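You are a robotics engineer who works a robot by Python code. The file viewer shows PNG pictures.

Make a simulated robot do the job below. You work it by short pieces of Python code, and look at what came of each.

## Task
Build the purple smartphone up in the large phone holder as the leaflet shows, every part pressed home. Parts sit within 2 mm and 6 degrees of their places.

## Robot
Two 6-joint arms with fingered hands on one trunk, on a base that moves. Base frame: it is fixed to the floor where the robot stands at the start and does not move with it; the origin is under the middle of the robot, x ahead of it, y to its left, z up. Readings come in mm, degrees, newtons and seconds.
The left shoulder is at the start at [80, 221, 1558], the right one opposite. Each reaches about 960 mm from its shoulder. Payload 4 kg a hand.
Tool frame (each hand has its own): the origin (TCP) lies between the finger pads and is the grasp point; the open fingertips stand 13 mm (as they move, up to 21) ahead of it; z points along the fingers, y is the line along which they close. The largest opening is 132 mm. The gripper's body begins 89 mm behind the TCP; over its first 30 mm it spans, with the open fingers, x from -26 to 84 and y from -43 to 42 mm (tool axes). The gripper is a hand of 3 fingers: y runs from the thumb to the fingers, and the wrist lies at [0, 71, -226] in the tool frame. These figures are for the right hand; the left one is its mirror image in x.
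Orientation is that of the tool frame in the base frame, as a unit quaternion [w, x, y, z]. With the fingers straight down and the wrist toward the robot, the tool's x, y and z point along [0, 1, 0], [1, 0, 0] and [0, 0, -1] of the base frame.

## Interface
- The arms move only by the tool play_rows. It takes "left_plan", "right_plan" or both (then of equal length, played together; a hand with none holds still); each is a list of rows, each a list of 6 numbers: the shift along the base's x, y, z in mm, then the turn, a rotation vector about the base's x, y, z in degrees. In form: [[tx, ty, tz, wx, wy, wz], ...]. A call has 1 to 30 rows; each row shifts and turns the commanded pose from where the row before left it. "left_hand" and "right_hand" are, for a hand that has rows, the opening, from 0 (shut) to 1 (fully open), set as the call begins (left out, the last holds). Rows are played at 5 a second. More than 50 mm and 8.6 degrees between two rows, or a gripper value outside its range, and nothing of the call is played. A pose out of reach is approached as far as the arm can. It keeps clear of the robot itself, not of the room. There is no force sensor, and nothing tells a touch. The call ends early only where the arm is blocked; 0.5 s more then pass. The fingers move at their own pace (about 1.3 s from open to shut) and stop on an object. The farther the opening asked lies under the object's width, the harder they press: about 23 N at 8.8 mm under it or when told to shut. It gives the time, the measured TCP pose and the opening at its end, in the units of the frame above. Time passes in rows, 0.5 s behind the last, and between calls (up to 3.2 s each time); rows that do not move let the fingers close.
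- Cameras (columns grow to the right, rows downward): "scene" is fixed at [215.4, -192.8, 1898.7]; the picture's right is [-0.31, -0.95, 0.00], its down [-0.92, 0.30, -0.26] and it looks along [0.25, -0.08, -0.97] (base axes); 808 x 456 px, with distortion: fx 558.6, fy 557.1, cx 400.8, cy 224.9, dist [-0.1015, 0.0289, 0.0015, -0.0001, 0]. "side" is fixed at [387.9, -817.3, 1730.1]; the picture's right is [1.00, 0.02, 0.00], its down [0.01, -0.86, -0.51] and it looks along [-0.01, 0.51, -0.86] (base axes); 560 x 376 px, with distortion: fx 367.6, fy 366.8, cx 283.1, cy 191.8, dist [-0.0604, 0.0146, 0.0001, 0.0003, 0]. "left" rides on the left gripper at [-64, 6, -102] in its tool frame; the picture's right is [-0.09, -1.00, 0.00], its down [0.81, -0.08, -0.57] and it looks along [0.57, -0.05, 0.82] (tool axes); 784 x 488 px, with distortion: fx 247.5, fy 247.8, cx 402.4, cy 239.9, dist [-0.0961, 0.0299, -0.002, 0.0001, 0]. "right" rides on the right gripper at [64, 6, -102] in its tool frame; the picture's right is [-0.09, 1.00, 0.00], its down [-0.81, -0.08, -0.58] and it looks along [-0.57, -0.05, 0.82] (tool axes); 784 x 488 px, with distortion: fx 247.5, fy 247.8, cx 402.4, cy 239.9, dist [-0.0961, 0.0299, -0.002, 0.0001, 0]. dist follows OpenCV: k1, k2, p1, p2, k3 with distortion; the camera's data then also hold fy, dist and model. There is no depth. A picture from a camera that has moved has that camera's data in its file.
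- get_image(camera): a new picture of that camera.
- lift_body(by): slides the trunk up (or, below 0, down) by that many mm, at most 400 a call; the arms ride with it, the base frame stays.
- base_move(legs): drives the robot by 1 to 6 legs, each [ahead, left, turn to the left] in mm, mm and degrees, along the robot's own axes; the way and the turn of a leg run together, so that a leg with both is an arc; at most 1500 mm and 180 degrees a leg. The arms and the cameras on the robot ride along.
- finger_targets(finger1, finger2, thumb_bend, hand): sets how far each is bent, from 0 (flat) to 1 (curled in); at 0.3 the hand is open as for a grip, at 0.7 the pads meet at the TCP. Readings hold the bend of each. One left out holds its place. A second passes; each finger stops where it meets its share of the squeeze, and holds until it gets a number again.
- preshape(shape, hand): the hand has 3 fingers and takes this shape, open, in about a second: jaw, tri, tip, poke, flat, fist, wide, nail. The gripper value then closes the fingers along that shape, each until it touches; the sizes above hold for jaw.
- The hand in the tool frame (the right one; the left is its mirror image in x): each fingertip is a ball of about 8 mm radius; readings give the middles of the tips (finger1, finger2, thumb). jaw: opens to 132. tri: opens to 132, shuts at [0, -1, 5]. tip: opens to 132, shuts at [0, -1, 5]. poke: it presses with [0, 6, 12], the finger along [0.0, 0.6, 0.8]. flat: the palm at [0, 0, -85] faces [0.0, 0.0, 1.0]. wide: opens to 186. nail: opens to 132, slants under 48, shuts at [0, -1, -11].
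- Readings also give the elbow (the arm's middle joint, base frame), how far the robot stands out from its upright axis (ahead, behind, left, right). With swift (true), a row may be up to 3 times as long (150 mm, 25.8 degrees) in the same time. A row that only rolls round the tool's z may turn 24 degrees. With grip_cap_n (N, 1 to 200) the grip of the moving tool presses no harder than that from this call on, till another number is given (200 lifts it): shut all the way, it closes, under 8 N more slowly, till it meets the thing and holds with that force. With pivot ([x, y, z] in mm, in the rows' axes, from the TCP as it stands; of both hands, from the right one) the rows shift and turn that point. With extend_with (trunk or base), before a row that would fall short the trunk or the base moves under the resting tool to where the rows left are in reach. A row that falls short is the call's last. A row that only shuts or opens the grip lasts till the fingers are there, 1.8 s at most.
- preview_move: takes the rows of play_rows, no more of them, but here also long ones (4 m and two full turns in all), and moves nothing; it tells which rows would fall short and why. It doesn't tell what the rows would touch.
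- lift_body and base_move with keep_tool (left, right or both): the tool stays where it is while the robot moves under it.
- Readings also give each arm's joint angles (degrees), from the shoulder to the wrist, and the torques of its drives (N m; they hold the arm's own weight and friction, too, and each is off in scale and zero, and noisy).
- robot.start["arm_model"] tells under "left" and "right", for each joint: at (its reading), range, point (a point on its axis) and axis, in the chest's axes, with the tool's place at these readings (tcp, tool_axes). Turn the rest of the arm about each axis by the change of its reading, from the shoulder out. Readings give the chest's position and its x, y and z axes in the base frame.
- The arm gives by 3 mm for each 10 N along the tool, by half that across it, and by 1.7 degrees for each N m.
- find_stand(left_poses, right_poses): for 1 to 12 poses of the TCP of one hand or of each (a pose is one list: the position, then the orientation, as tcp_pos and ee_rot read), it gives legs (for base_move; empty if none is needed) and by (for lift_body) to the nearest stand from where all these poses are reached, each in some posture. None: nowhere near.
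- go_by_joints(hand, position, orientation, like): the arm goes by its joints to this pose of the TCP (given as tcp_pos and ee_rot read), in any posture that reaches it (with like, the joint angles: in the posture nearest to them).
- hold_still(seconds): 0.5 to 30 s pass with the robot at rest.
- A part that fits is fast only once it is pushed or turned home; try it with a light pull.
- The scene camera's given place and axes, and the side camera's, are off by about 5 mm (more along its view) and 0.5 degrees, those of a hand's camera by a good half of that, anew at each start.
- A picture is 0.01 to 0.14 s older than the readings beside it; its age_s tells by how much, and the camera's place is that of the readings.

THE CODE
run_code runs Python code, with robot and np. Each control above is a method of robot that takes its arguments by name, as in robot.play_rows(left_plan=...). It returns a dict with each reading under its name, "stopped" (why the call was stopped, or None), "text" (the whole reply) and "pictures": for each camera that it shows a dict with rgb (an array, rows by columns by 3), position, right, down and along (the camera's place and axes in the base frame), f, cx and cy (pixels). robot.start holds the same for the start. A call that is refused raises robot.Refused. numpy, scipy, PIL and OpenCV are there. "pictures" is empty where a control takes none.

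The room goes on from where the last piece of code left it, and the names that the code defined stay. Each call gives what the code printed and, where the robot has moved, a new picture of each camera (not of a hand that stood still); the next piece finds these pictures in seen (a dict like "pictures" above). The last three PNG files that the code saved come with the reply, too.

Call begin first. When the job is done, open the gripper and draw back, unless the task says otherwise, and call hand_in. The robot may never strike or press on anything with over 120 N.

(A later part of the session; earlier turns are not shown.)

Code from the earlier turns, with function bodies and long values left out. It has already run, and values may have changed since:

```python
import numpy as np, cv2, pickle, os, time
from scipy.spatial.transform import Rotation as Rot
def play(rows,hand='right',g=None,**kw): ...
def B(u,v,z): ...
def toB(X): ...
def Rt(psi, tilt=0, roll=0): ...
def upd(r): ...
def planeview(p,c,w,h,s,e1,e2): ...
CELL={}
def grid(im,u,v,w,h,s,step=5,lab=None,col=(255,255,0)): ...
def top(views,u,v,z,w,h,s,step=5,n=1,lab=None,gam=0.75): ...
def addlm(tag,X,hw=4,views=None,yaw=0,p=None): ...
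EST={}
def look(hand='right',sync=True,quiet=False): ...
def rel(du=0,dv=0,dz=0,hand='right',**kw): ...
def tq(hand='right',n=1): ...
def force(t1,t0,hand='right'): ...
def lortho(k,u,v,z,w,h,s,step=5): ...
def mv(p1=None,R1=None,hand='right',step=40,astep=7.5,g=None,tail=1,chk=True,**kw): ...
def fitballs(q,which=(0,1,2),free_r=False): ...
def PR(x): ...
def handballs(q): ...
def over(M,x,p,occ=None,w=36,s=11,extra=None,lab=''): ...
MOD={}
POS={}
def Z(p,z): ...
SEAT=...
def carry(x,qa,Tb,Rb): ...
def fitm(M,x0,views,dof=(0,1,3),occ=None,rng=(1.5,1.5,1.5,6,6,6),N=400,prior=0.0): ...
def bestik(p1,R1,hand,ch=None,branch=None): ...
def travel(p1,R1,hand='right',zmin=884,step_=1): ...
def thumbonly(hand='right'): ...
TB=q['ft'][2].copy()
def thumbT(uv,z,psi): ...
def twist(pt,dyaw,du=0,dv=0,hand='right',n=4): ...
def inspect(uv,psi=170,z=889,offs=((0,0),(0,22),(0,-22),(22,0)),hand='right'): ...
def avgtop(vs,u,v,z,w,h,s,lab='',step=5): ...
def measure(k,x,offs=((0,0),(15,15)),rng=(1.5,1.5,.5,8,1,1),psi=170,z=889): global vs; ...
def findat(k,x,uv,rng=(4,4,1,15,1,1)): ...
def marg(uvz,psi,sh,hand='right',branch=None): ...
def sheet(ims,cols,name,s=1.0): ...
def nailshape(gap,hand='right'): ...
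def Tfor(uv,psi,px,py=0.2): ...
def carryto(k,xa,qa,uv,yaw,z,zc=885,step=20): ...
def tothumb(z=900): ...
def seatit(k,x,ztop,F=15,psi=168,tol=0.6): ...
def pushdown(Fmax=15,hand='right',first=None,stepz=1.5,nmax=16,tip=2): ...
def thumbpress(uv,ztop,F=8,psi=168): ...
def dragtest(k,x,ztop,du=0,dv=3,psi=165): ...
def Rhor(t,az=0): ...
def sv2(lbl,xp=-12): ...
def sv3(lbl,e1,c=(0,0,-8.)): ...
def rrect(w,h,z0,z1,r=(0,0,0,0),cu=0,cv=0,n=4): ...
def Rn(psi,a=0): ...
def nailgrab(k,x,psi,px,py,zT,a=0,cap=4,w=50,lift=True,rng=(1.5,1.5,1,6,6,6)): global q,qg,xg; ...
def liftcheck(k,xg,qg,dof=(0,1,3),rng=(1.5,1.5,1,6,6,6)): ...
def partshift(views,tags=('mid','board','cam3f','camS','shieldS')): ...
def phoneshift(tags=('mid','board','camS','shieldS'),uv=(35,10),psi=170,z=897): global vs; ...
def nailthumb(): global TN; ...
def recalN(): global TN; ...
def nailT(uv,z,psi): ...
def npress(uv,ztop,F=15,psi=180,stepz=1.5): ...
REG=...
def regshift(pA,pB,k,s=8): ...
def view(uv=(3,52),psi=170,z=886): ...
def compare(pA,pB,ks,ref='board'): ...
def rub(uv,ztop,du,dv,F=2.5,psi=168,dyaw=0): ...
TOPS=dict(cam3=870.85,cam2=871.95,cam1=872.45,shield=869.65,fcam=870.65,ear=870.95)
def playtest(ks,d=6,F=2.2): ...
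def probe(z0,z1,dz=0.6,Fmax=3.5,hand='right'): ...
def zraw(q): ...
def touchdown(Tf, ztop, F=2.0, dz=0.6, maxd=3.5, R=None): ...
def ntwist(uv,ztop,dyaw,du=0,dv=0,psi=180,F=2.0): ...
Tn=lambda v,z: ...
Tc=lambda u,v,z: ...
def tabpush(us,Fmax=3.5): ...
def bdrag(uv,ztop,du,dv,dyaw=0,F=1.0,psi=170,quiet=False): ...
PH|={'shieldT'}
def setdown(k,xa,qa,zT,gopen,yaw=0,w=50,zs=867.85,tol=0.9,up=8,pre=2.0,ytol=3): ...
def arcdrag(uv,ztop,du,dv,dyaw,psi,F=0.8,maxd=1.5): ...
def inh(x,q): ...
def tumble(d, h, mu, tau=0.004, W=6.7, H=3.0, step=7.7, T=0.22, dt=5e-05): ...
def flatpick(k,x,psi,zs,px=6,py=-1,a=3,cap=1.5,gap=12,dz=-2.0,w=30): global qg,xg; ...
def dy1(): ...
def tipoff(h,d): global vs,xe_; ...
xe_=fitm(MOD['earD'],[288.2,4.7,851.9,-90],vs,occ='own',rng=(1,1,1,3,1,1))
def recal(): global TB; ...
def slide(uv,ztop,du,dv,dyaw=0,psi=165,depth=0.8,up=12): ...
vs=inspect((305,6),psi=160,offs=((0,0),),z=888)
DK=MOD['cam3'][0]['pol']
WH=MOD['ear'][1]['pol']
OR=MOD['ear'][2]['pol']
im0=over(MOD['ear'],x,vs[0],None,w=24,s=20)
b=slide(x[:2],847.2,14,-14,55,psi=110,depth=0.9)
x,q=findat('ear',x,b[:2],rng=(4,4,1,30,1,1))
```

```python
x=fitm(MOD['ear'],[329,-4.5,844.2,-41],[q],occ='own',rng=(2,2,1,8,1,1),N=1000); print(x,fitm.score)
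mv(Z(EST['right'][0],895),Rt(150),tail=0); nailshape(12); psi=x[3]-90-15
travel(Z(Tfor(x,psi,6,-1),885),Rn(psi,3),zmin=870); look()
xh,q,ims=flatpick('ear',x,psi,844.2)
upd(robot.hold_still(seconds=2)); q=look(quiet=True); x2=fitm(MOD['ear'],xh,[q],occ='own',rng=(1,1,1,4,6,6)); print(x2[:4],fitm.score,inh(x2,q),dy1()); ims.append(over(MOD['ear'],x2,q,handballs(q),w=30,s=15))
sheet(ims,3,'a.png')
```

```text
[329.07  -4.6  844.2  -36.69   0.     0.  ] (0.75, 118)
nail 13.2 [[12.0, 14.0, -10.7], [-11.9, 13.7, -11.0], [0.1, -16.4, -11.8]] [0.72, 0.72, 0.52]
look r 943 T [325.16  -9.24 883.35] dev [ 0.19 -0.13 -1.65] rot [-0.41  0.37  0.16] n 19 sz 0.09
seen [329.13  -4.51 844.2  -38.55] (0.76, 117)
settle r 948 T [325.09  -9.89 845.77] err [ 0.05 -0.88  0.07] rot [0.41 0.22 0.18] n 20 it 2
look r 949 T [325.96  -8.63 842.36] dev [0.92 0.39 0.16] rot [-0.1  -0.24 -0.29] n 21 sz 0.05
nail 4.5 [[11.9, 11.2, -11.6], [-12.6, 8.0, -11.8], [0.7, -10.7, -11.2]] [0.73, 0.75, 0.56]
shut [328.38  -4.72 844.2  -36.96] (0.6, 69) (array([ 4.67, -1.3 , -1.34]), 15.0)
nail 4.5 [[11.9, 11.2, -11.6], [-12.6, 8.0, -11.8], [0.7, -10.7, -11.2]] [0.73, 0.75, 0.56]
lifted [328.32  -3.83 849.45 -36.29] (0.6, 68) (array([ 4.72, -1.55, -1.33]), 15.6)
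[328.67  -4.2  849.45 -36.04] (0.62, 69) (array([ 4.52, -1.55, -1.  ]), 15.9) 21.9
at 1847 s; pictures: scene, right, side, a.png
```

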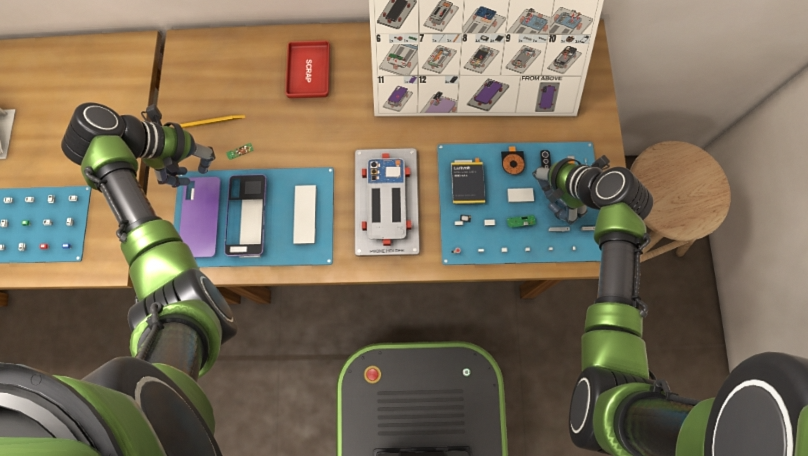

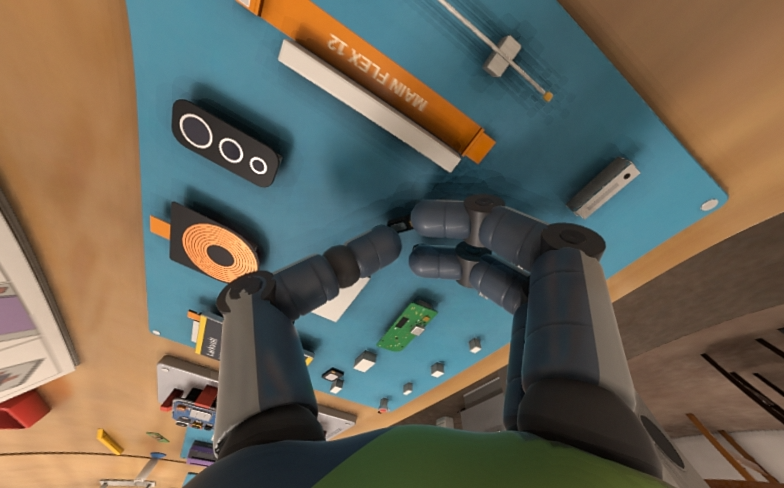

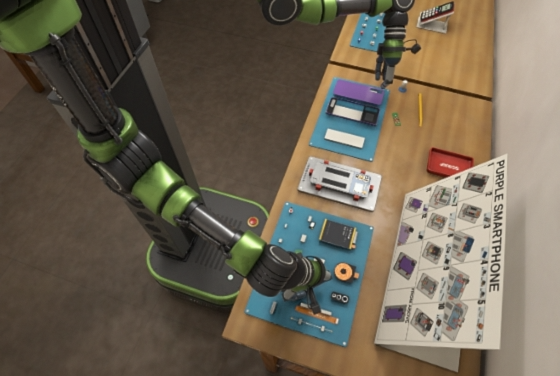

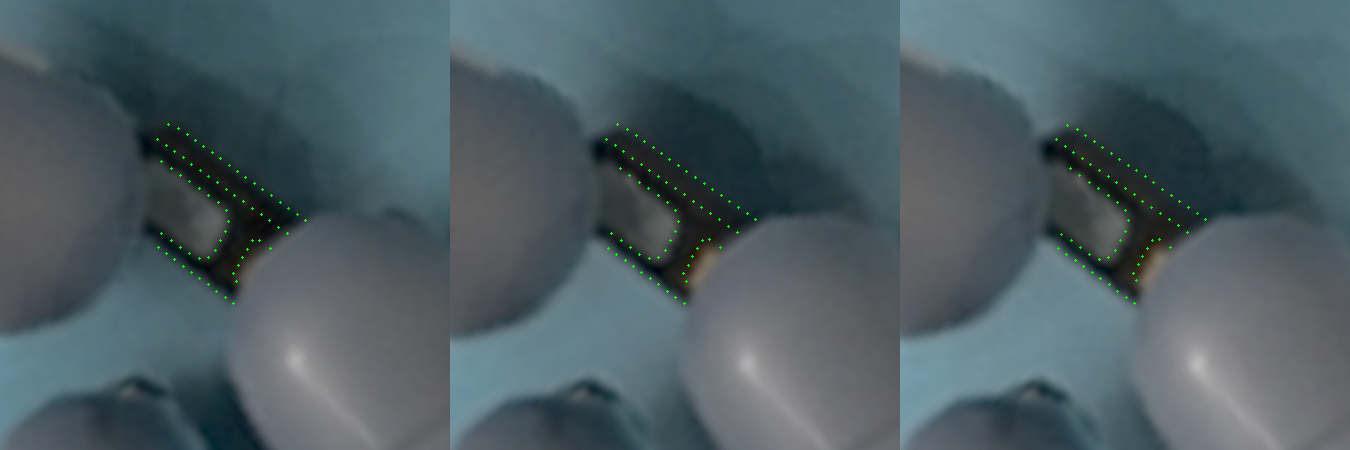

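```python
xa,qa=xh,q; xa=x2.copy(); xa[3]=-36.5
def handT(xa,qa,uv,yaw,z,hand='right'):
    T,R=EST[hand]; xe=carry(xa,qa,T,R); Rz=Rot.from_euler('z',yaw-xe[3],degrees=True).as_matrix(); T1=B(uv[0],uv[1],0)+Rz@(T-B(*xe[:3])); T1[2]=z; return T1,Rz@R
mv(Z(EST['right'][0],862),step=7,tail=0)
mv(*handT(xa,qa,(140,0),0,863),step=20,astep=4,tail=0); print(dy1()); assert dy1()>19
mv(*handT(xa,qa,(105,15),0,878),step=15,tail=0); mv(*handT(xa,qa,SEAT['ear'],0,878),step=18,tail=2); print(dy1()); assert dy1()>19
q=look(); xe=carry(xa,qa,q['T'],q['R']); xh=fitm(MOD['ear'],xe,[q],occ='own',rng=(1,1,1,4,6,6)); print(xe[:4],xh[:4],fitm.score,inh(xh,q))
x=setdown('ear',xh,q,869.0,10,yaw=0,w=36)
```

```text
21.9
21.9
look r 953 T [  4.58  66.41 877.53] dev [-0.3  -1.45 -0.47] rot [-0.34 -0.11  0.15] n 20 sz 0.07
[  4.32  71.17 878.59   0.15] [  4.39  71.1  878.59  -0.35] (0.72, 68) (array([ 4.47, -1.46, -1.  ]), 15.0)
aim 954 [  4.42  72.64 872.36  -0.3 ] Tz 871.30 n 23
aim 955 [  4.94  73.08 869.92  -0.14] Tz 868.86 n 22
aim 956 [  5.1   72.12 869.9   -0.17] Tz 868.85 n 22
aim 957 [  4.    73.27 870.08  -0.16] Tz 869.02 n 21
aim 958 [  5.07  72.17 871.02  -0.16] Tz 869.96 n 22
F [-1.11  0.97 -1.24]
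held [  5.06  72.16 871.02  -0.36] (0.58, 69)
nail 10.4 [[12.1, 12.6, -10.7], [-12.7, 12.4, -11.1], [0.8, -13.6, -12.2]] [0.72, 0.72, 0.54]
look r 959 T [  4.56  67.61 877.3 ] dev [-0.78  0.21 -0.67] rot [ 0.02 -0.05  0.02] n 22 sz 0.07
landed [  5.71  72.73 867.85  -1.29] (0.81, 98) err [1.07 0.12]
at 1862 s; pictures: scene, right, side, a.png
```

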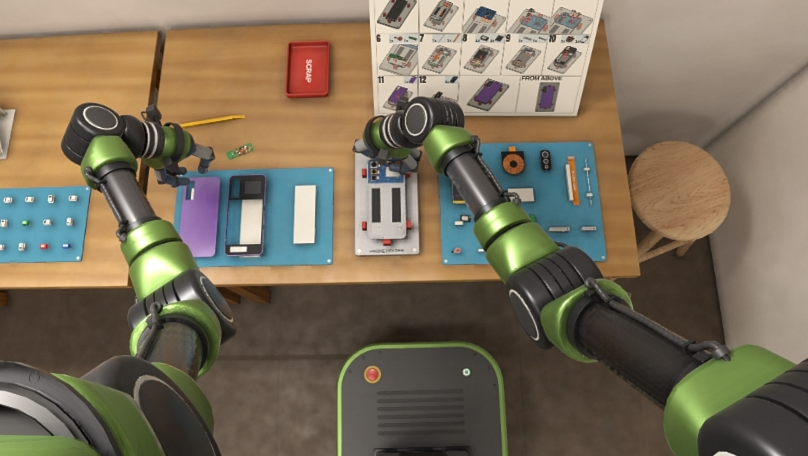

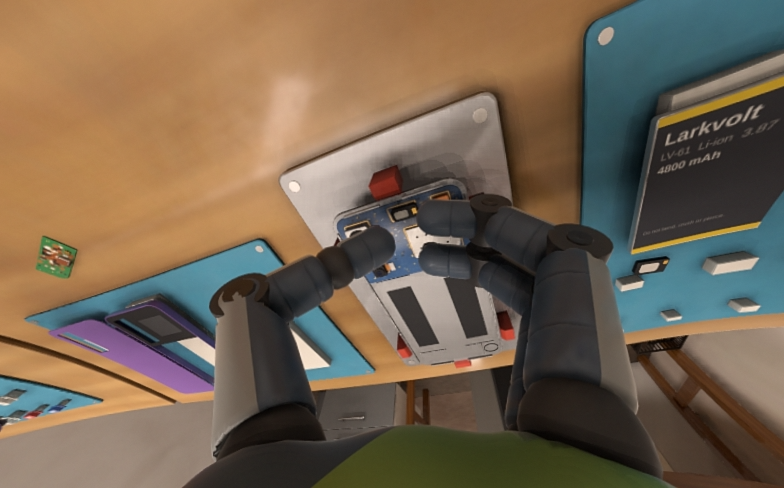

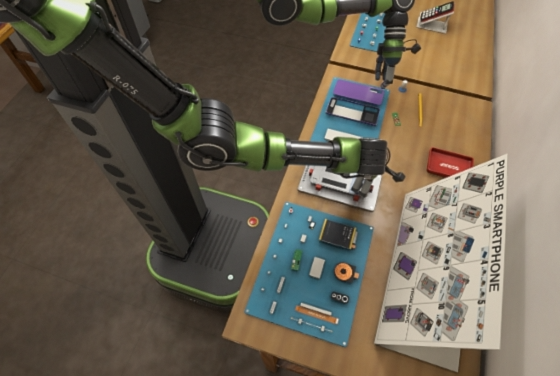

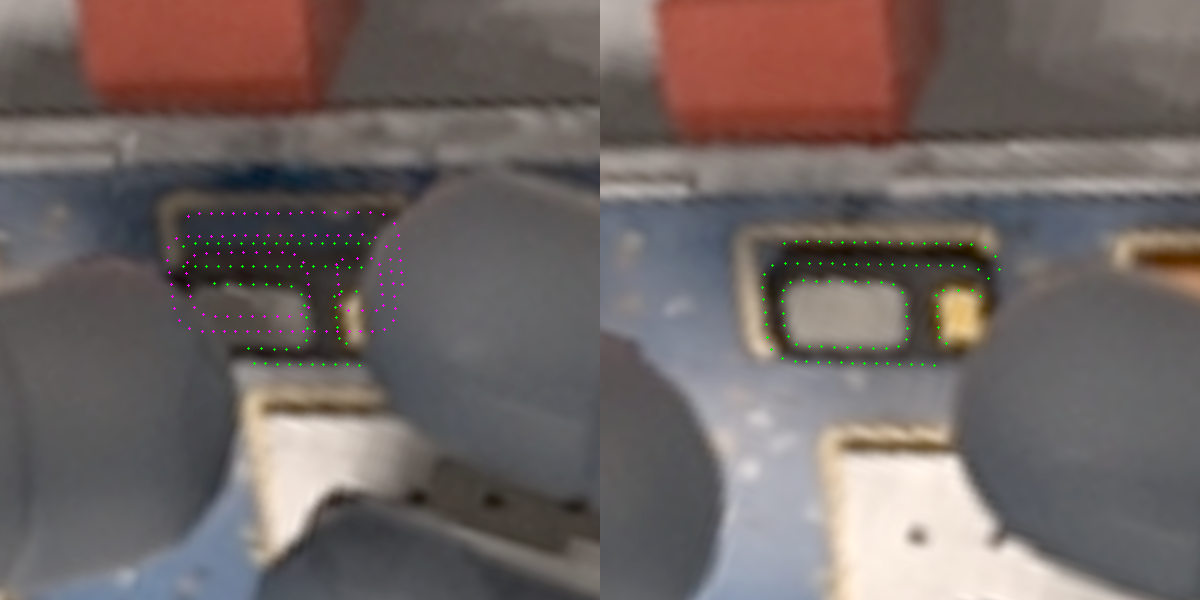

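```python
rel(dz=12,step=12,tail=0); travel(B(20,40,900),Rt(168)); tothumb()
def align(k,x,ztop,psi=168,tol=0.45,ytol=2.5,depth=0.5,n=3,z=889,rng=(2,2,.5,8,1,1),at=(0,0)):
    x=measure(k,x,psi=psi,offs=((0,0),),z=z,rng=rng)
    for i in range(n):
        e=SEAT[k][:2]-x[:2]
        if np.abs(e).max()<tol and abs(x[3])<ytol: break
        dy=float(np.clip(-x[3]*2,-18,18)) if abs(x[3])>1.5 else 0
        slide(x[:2]+at,ztop,*(e*(1+0.25/max(.3,np.linalg.norm(e)))),dy,psi=psi-dy/2,depth=depth+0.25*i,up=10); x=measure(k,x+np.r_[e*.7,0,0,0,0],psi=psi,offs=((0,0),),z=z,rng=rng)
    return x
x=align('ear',x,870.9)
sheet([avgtop(vs,10,66,870.5,44,32,18)],1,'a.png')
```

```text
fingers 145.1 [[11.1, 102.8, -12.8], [-12.9, 103.7, -13.3], [0.4, -55.7, 3.3]] [0.0, 0.0, 0.42]
TB [  0.   -55.3    3.75] [  0.  -55.1   4.3] [  0.4 -55.7   3.3]
ear [  5.56  72.44 867.85   0.51] (0.88, 94) err [ 0.92 -0.17]
  slide [  5.57  72.25 870.82] -> [  4.59  73.21 870.69]
ear [  4.57  73.21 867.85   0.06] (0.81, 94) err [-0.07  0.6 ]
  slide [  4.56  72.72 870.06] -> [  4.6   72.16 871.  ]
ear [  4.48  72.58 867.85   0.79] (0.91, 94) err [-0.16 -0.03]
at 1897 s; pictures: scene, right, side, a.png
```

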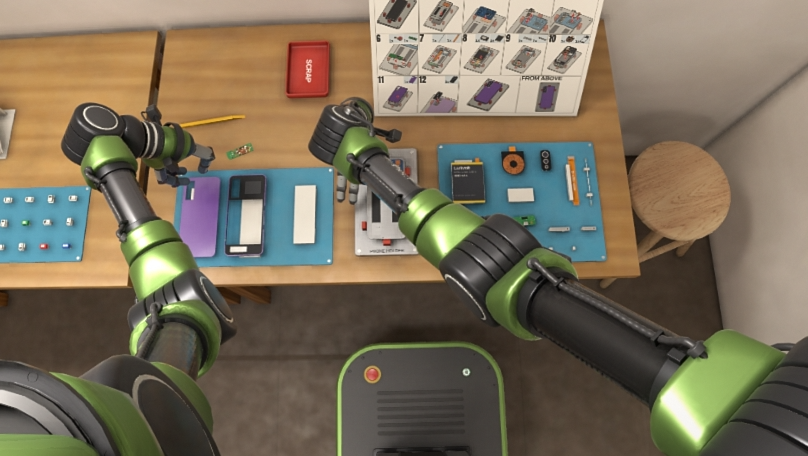

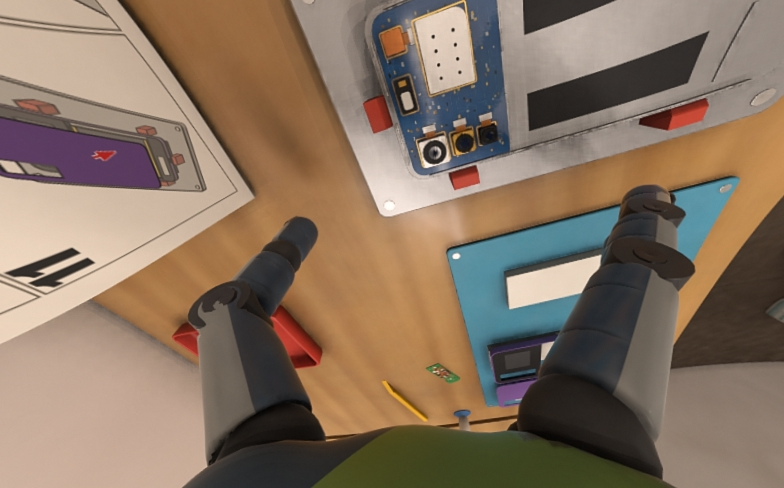

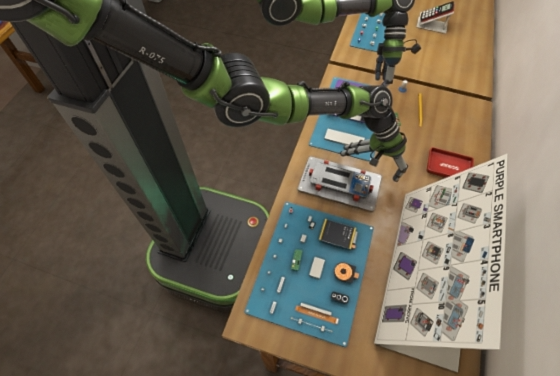

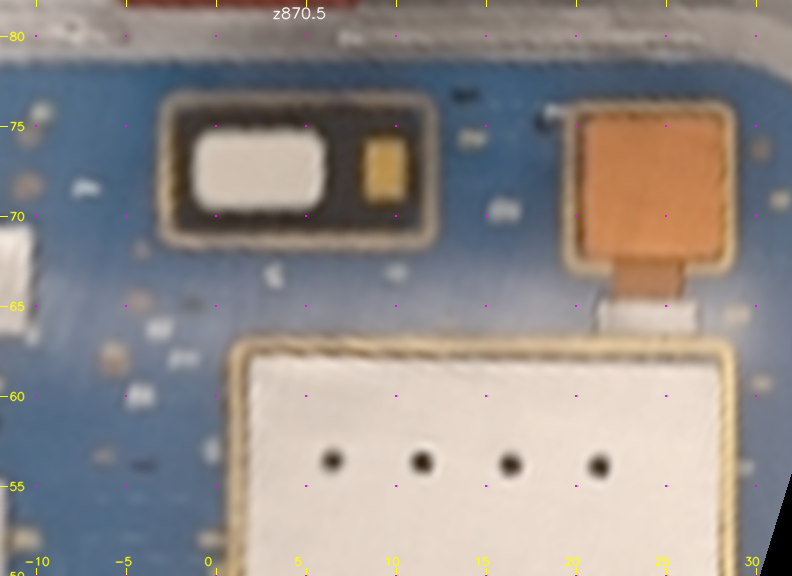

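```python
def recalN():
    global TN
    q=look(quiet=True); fitballs(q,(2,)); t=np.array(q['tips'][2]); TN=np.array([0,(q['ft'][2][1]*2+t[1])/3-2.2,(q['ft'][2][2]+t[2]+2*4.2)/4+10.3]); return q
def npress(uv,ztop,F=10,psi=180,hand='right'):
    R=Rt(psi); mv(nailT(uv,ztop+8,psi),R,step=25,tail=1); look(quiet=True)
    for i in range(2): mv(nailT(uv,ztop+2,psi),R,step=4,tail=2); q=look(quiet=True)
    t0=tq(); d=0; log=[]
    for i in range(12):
        Fz=force(tq(),t0)[2] if i else 0
        if i and Fz>F: break
        d+=(1.0 if i==0 else float(np.clip((F-Fz)*0.45,1.0,3.0))); mv(nailT(uv,ztop-d,psi),R,step=1.2,tail=2,chk=False); log.append('%.1f:%.1fN'%(d,force(tq(),t0)[2]))
        if d>F*0.7+3: break
    play([[0]*6]*3); q=look(sync=False,quiet=True); print('npress',np.round(uv,1),' '.join(log),'tip',np.round(toB(q['T']+q['R']@TN),1))
    mv(nailT(uv,ztop+3,psi),R,step=2.5,tail=0,chk=False); rel(dz=8,step=8,tail=0)
p0=view(); mv(Z(EST['right'][0],897),tail=0); nailthumb()
npress([0.7,5],866.8,25); recalN(); npress([-4,36.5],867.85,20); recalN()
for k in ('cam3','cam2','cam1','shield'): npress(SEAT[k][:2]+[0,-0.3],TOPS[k],9)
npress(x[:2]+[0,-0.3],870.9,9)
p1=view(z=892); REG['ear']=(4.6,72.6,13,6,870.9)
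x=fitm(MOD['ear'],x,[p1],occ='own'); print(x)
sheet([avgtop([p],1,56,869.6,72,50,13) for p in (p0,p1)],2,'a.png')
```

```text
fingers 110.8 [[11.1, 102.8, -12.8], [-12.9, 103.7, -13.3], [0.2, -22.0, 4.1]] [0.0, 0.0, 0.63]
npress [0.7 5. ] 1.0:2.9N 4.0:10.3N 7.0:13.5N 10.0:19.8N 12.4:25.0N 13.4:25.3N tip [  1.1   8.7 865.6]
npress [-4.  36.5] 1.0:1.7N 4.0:7.2N 7.0:13.0N 10.0:17.5N 11.1:17.5N 12.2:19.6N 13.2:21.7N tip [ -4.6  40.3 865.4]
npress [-22.2  40. ] 1.0:4.6N 3.0:6.6N 4.0:7.4N 5.0:8.9N 6.0:11.1N tip [-22.8  42.3 870.5]
npress [-22.2  51.9] 1.0:3.4N 3.5:7.1N 4.5:7.4N 5.5:10.3N tip [-22.3  53.1 871.2]
npress [-22.2  66.4] 1.0:2.5N 3.9:6.4N 5.1:9.5N tip [-22.4  68.2 871.8]
npress [15. 52.] 1.0:1.2N 4.0:6.3N 5.2:6.2N 6.5:8.7N 7.5:9.6N tip [ 14.5  53.9 868.4]
npress [ 4.5 72.3] 1.0:0.4N 4.0:5.8N 5.4:8.4N 6.4:10.4N tip [  4.   74.  869.4]
[  4.55  72.33 867.85  -0.53   0.     0.  ]
at 1974 s; pictures: scene, right, side, a.png
```

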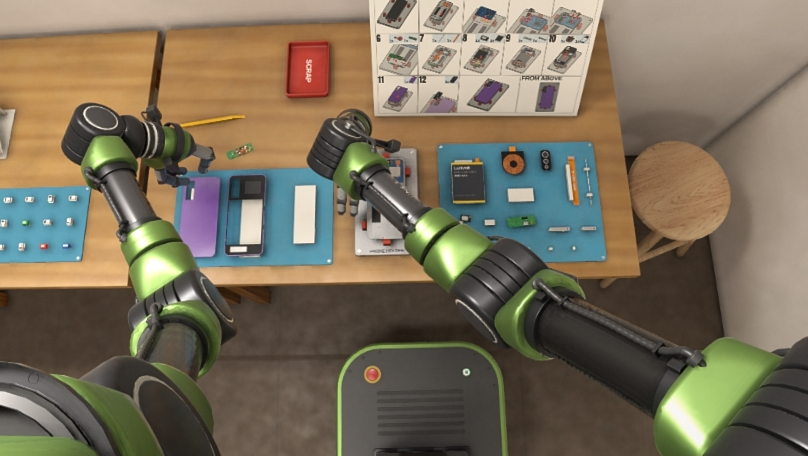

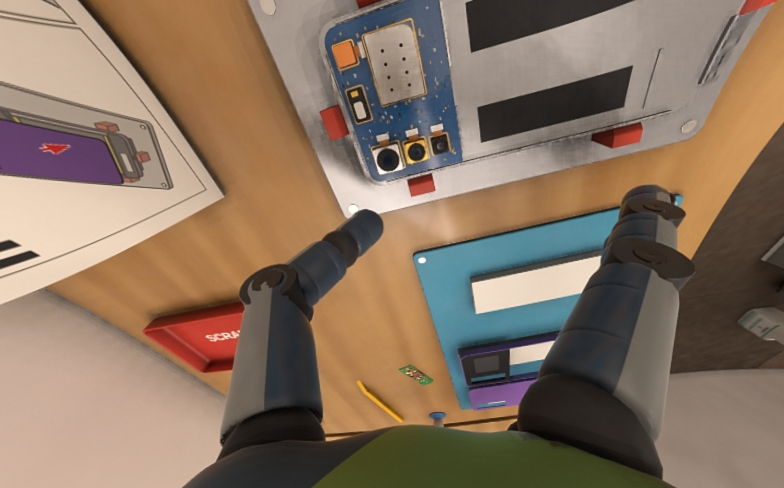

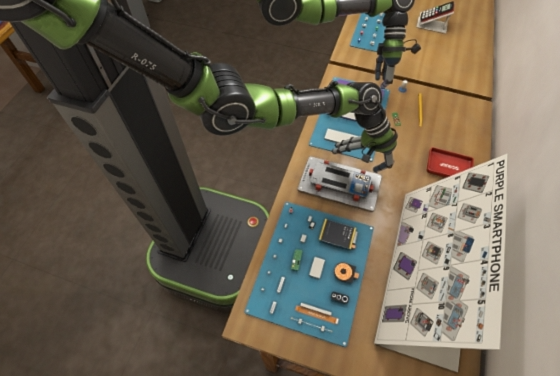

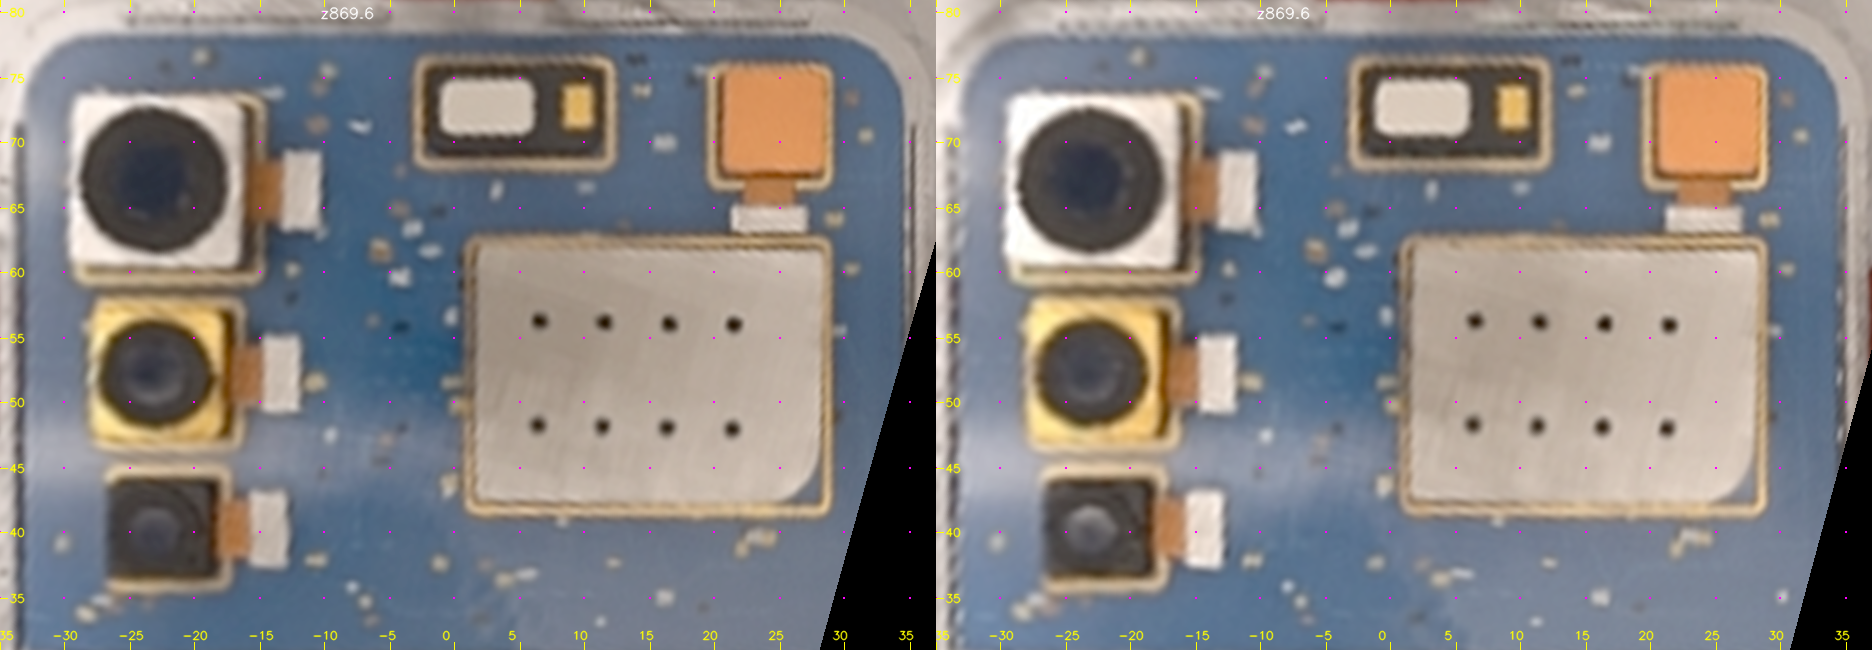

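```python
mv(Z(EST['right'][0],897),tail=0); thumbonly(); recal()
p0=view(); slide(x[:2]-[1,0],870.9,2.5,0,depth=0.8); p1=view(); compare(p0,p1,['ear'])
for c_ in ((4.6,72.5),): addlm('earS',B(c_[0]+2,c_[1],870.9),hw=4,p=p1)
PH|={'earS'}
VB=inspect((0,-66),psi=170,offs=((-15,0),(20,0),(50,0),(0,35)),z=886)
sheet([avgtop(VB[:2],0.7,-64,867.3,84,44,22,step=2)],1,'a.png')
sheet([lortho(7,0.7,-62,868,84,48,11),lortho(8,0.7,-62,868,84,48,11),lortho(9,0.7,-62,869,84,48,11),lortho(10,0.7,-62,869,84,48,11)],2,'b.png')
```

```text
fingers 144.7 [[11.1, 102.8, -12.8], [-12.9, 103.7, -13.3], [0.2, -54.7, 3.5]] [0.0, 0.0, 0.42]
TB [  0.   -54.83   3.89] [  0.   -54.9    4.65] [  0.2 -54.7   3.5]
  slide [  4.06  72.18 870.13] -> [  5.83  71.92 870.25]
   ear vs board [-0.09  0.08 -0.27] cc 1.00
at 1991 s; pictures: scene, right, side, a.png, b.png
```

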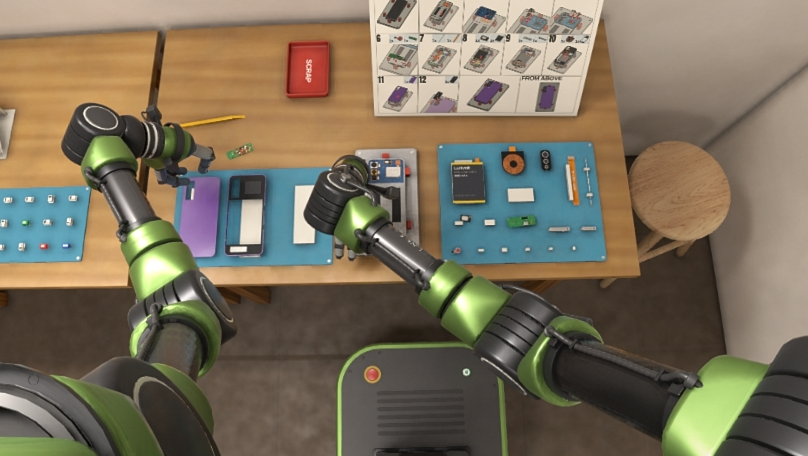

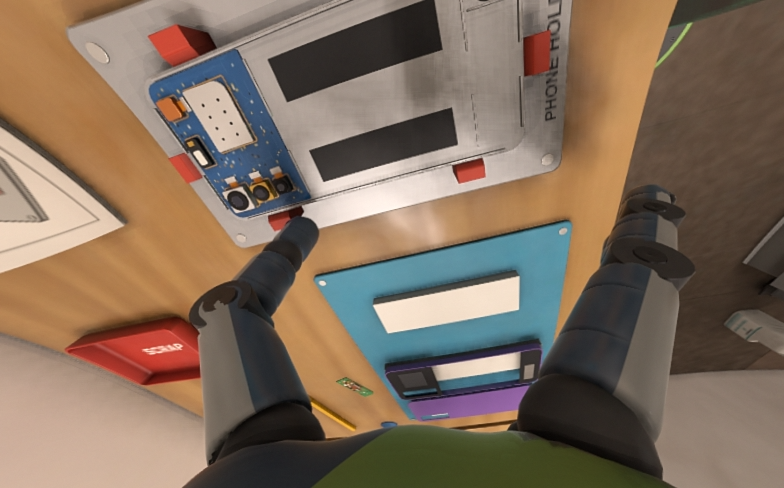

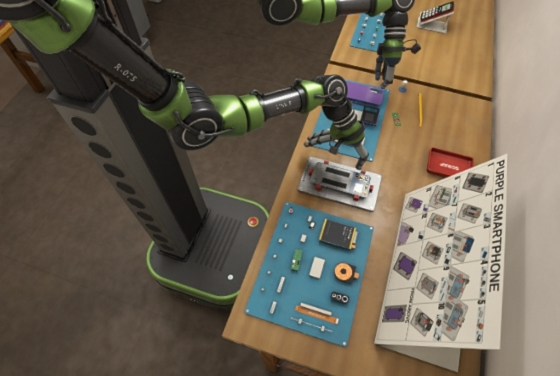

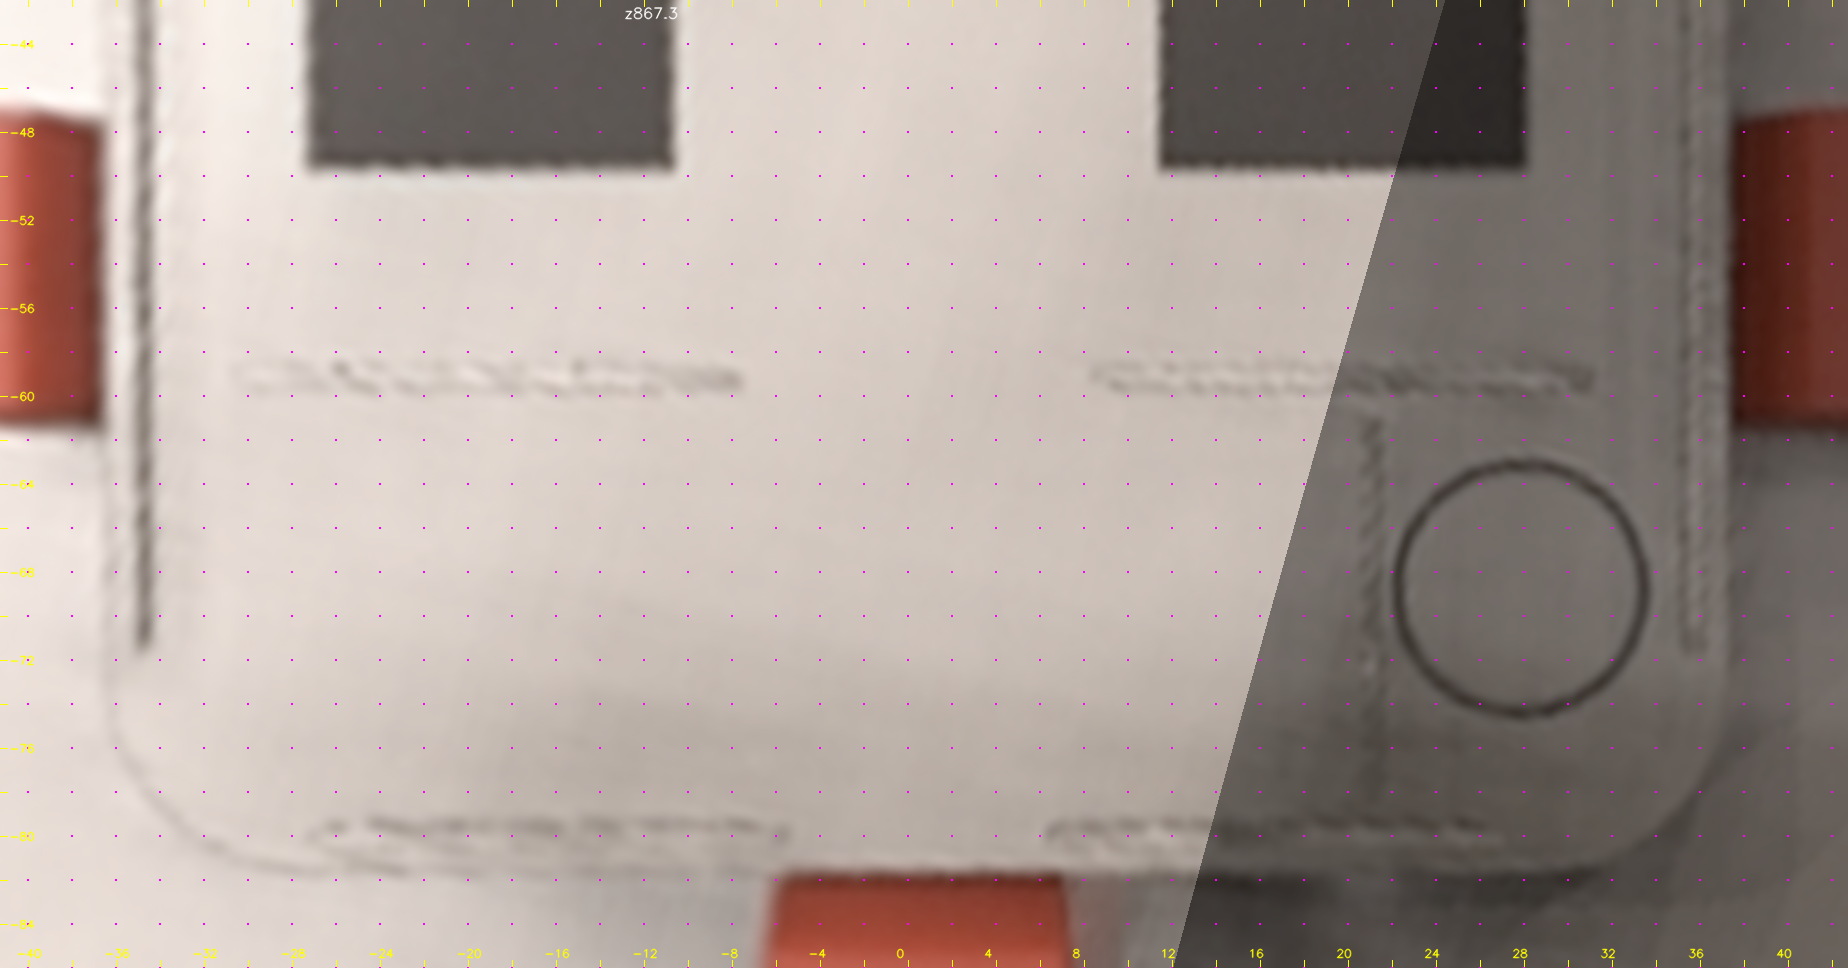

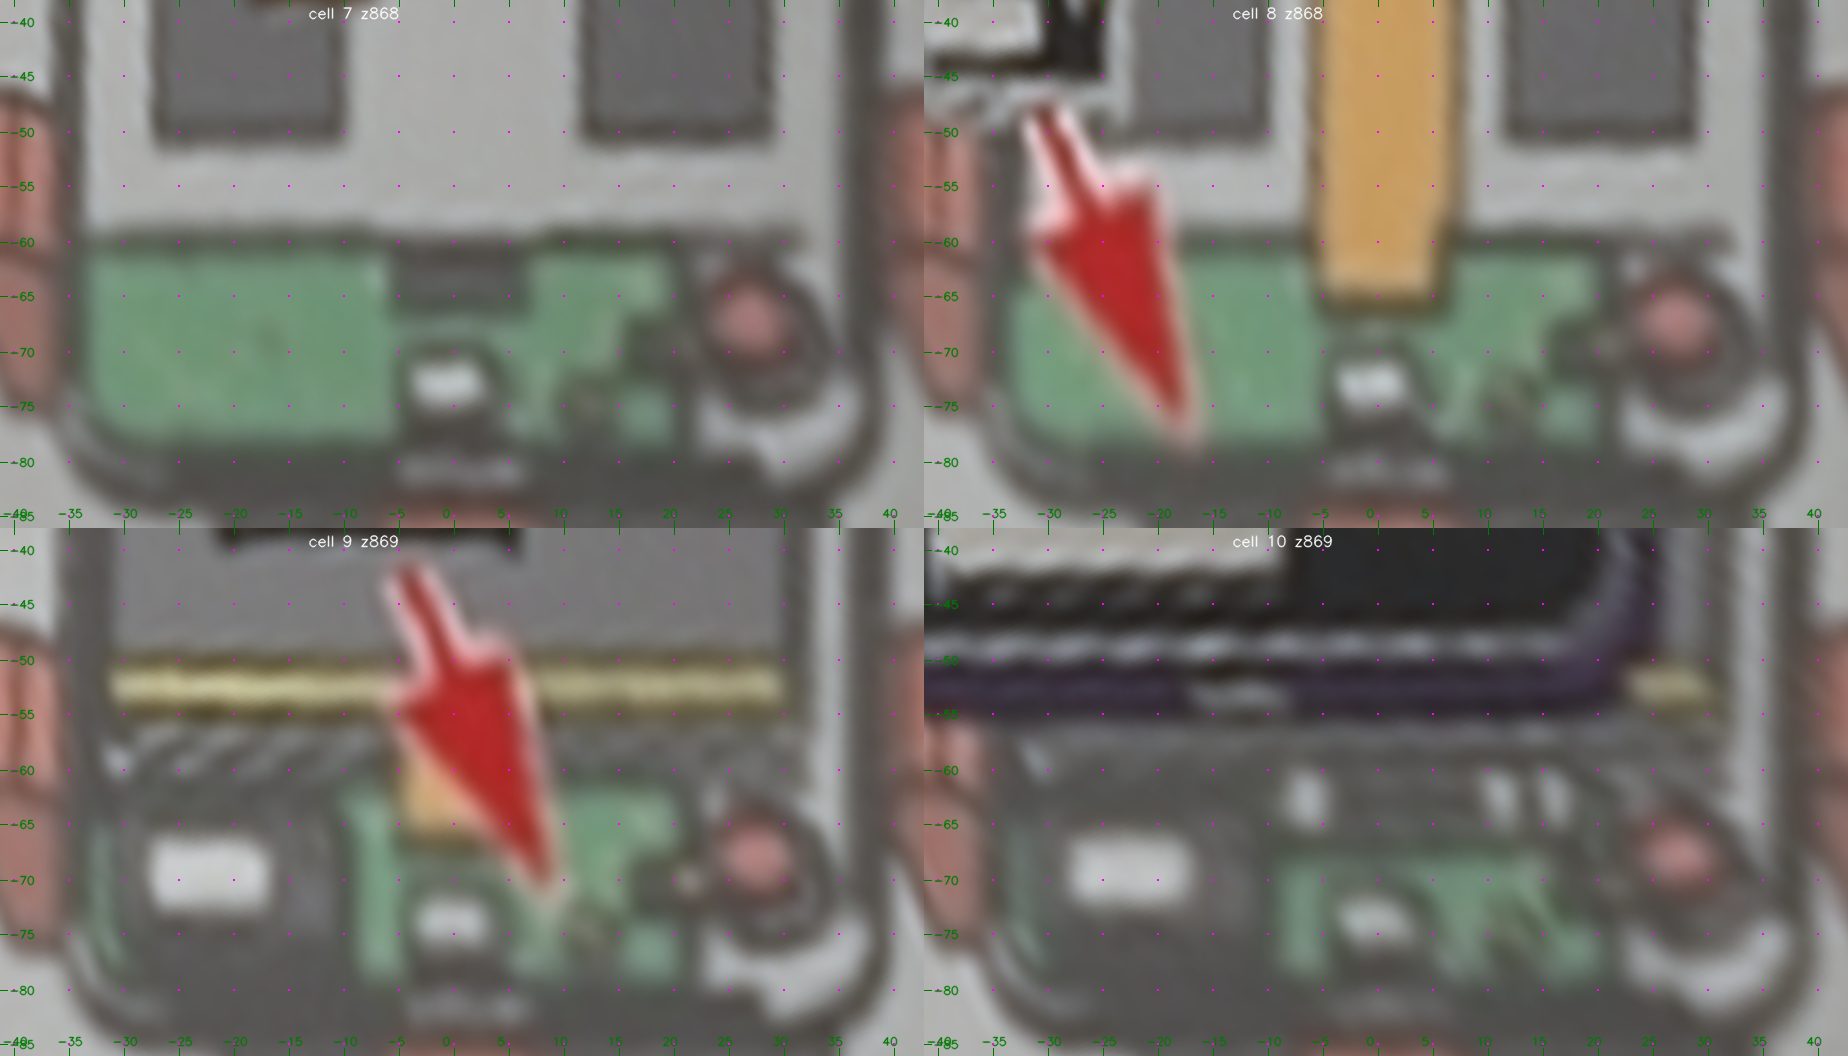

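```python
mv(Z(EST['right'][0],897),tail=0)
VS=inspect((262,-48),psi=160,offs=((0,0),(30,0),(0,35),(0,-25)),z=878)
GR=np.array([-0.5,0.8,-0.6]); GR/=np.linalg.norm(GR)
best=None
for w_ in (53,53.5,54,54.5):
    for h_ in (18,18.5,19):
        M=[dict(rrect(w_,h_,0.3,1.0,(6,0,0,0)),pol=np.array([0.1,0.3,-0.95]))]; x=fitm(M,[261.5,-48.7,852.2,4.5],VS,dof=(0,1,2,3),occ='own',N=10,rng=(1,1,1,2,1,1))
        if best is None or fitm.score[0]>best[0]: best=(fitm.score[0],w_,h_,x)
print(best); xsub=best[3]
def ownview(p,x,z,w,h,s,step=2):
    R_=PR(x); im=planeview(p,B(x[0],x[1],z),w,h,s,R_[:,0],R_[:,1])[0]; return grid(255*(np.clip(im,0,255)/255)**0.7,0,0,w,h,s,step,'z%g'%z)
sheet([ownview(VS[0],xsub,xsub[2]+1,60,24,30),ownview(VS[2],xsub,xsub[2]+1,60,24,30)],1,'a.png')
```

```text
(0.29, 54.5, 18, array([262.03, -50.57, 852.1 ,   5.49,   0.  ,   0.  ]))
at 1998 s; pictures: scene, right, side, a.png
```

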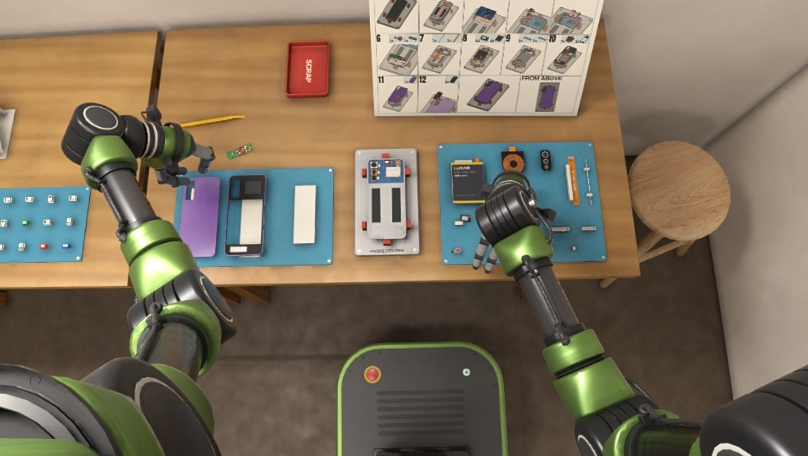

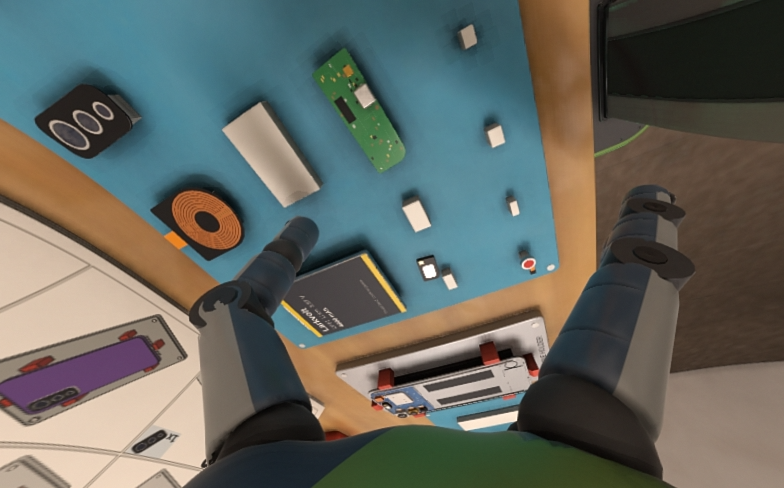

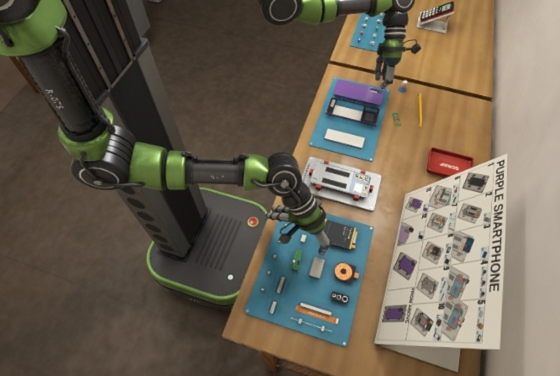

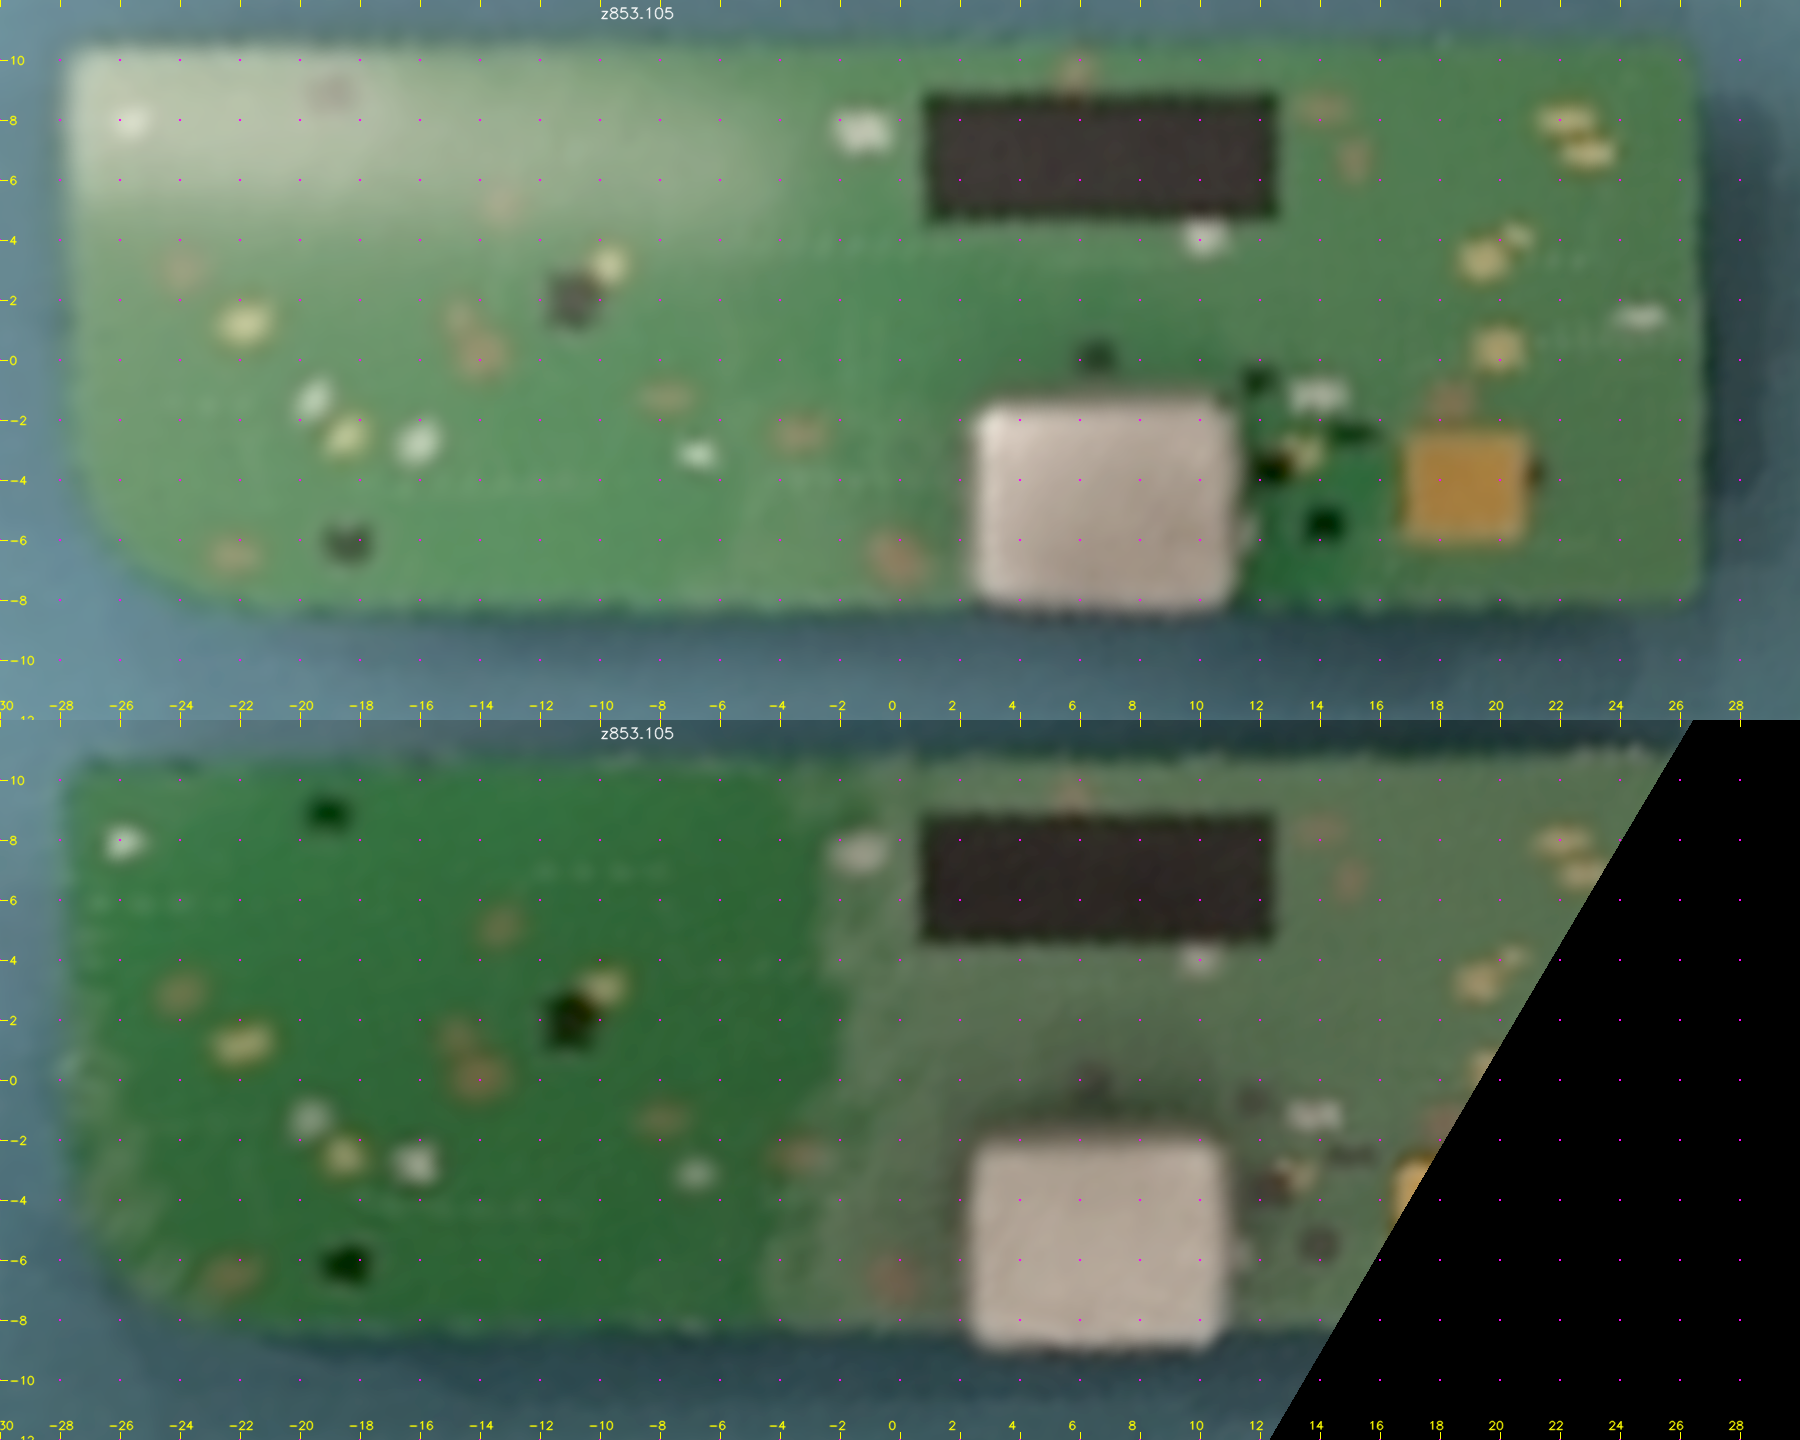

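```python
import time
print({k:v.shape for k,v in CELL.items()})
print(MOD.keys(),POS.keys(),REG)
sheet([CELL[k] for k in (6,7,8,9,10)],3,'a.png')
```

```text
{1: (920, 860, 3), 2: (920, 860, 3), 3: (920, 860, 3), 4: (920, 860, 3), 5: (920, 860, 3), 6: (920, 860, 3), 7: (920, 860, 3), 8: (920, 860, 3), 9: (920, 860, 3), 10: (920, 860, 3)}
dict_keys(['cam3', 'cam2', 'cam1', 'fcam', 'ear', 'vib', 'shield', 'shieldF', 'earD']) dict_keys(['cam3', 'cam2', 'cam1', 'fcam', 'ear', 'vib']) {'cam3': (-20.5, 40.3, 13, 7, 870.0), 'cam2': (-20, 52.2, 15.5, 9, 870.5), 'cam1': (-20, 66.7, 17, 12, 871.0), 'shield': (14, 52.3, 22, 15, 869.65), 'fcam': (24.5, 69.6, 7.4, 12.5, 870.0), 'ear': (4.6, 72.6, 13, 6, 870.9), 'board': (-5, 52, 9, 40, 867.85), 'mid': (-2, 14, 52, 22, 866.8), 'post': (0, 87.5, 20, 11, 868), 'postL': (-42.5, 54, 12, 20, 868), 'rimL': (-35, 15, 6, 24, 867.5)}
at 1998 s; pictures: a.png
```

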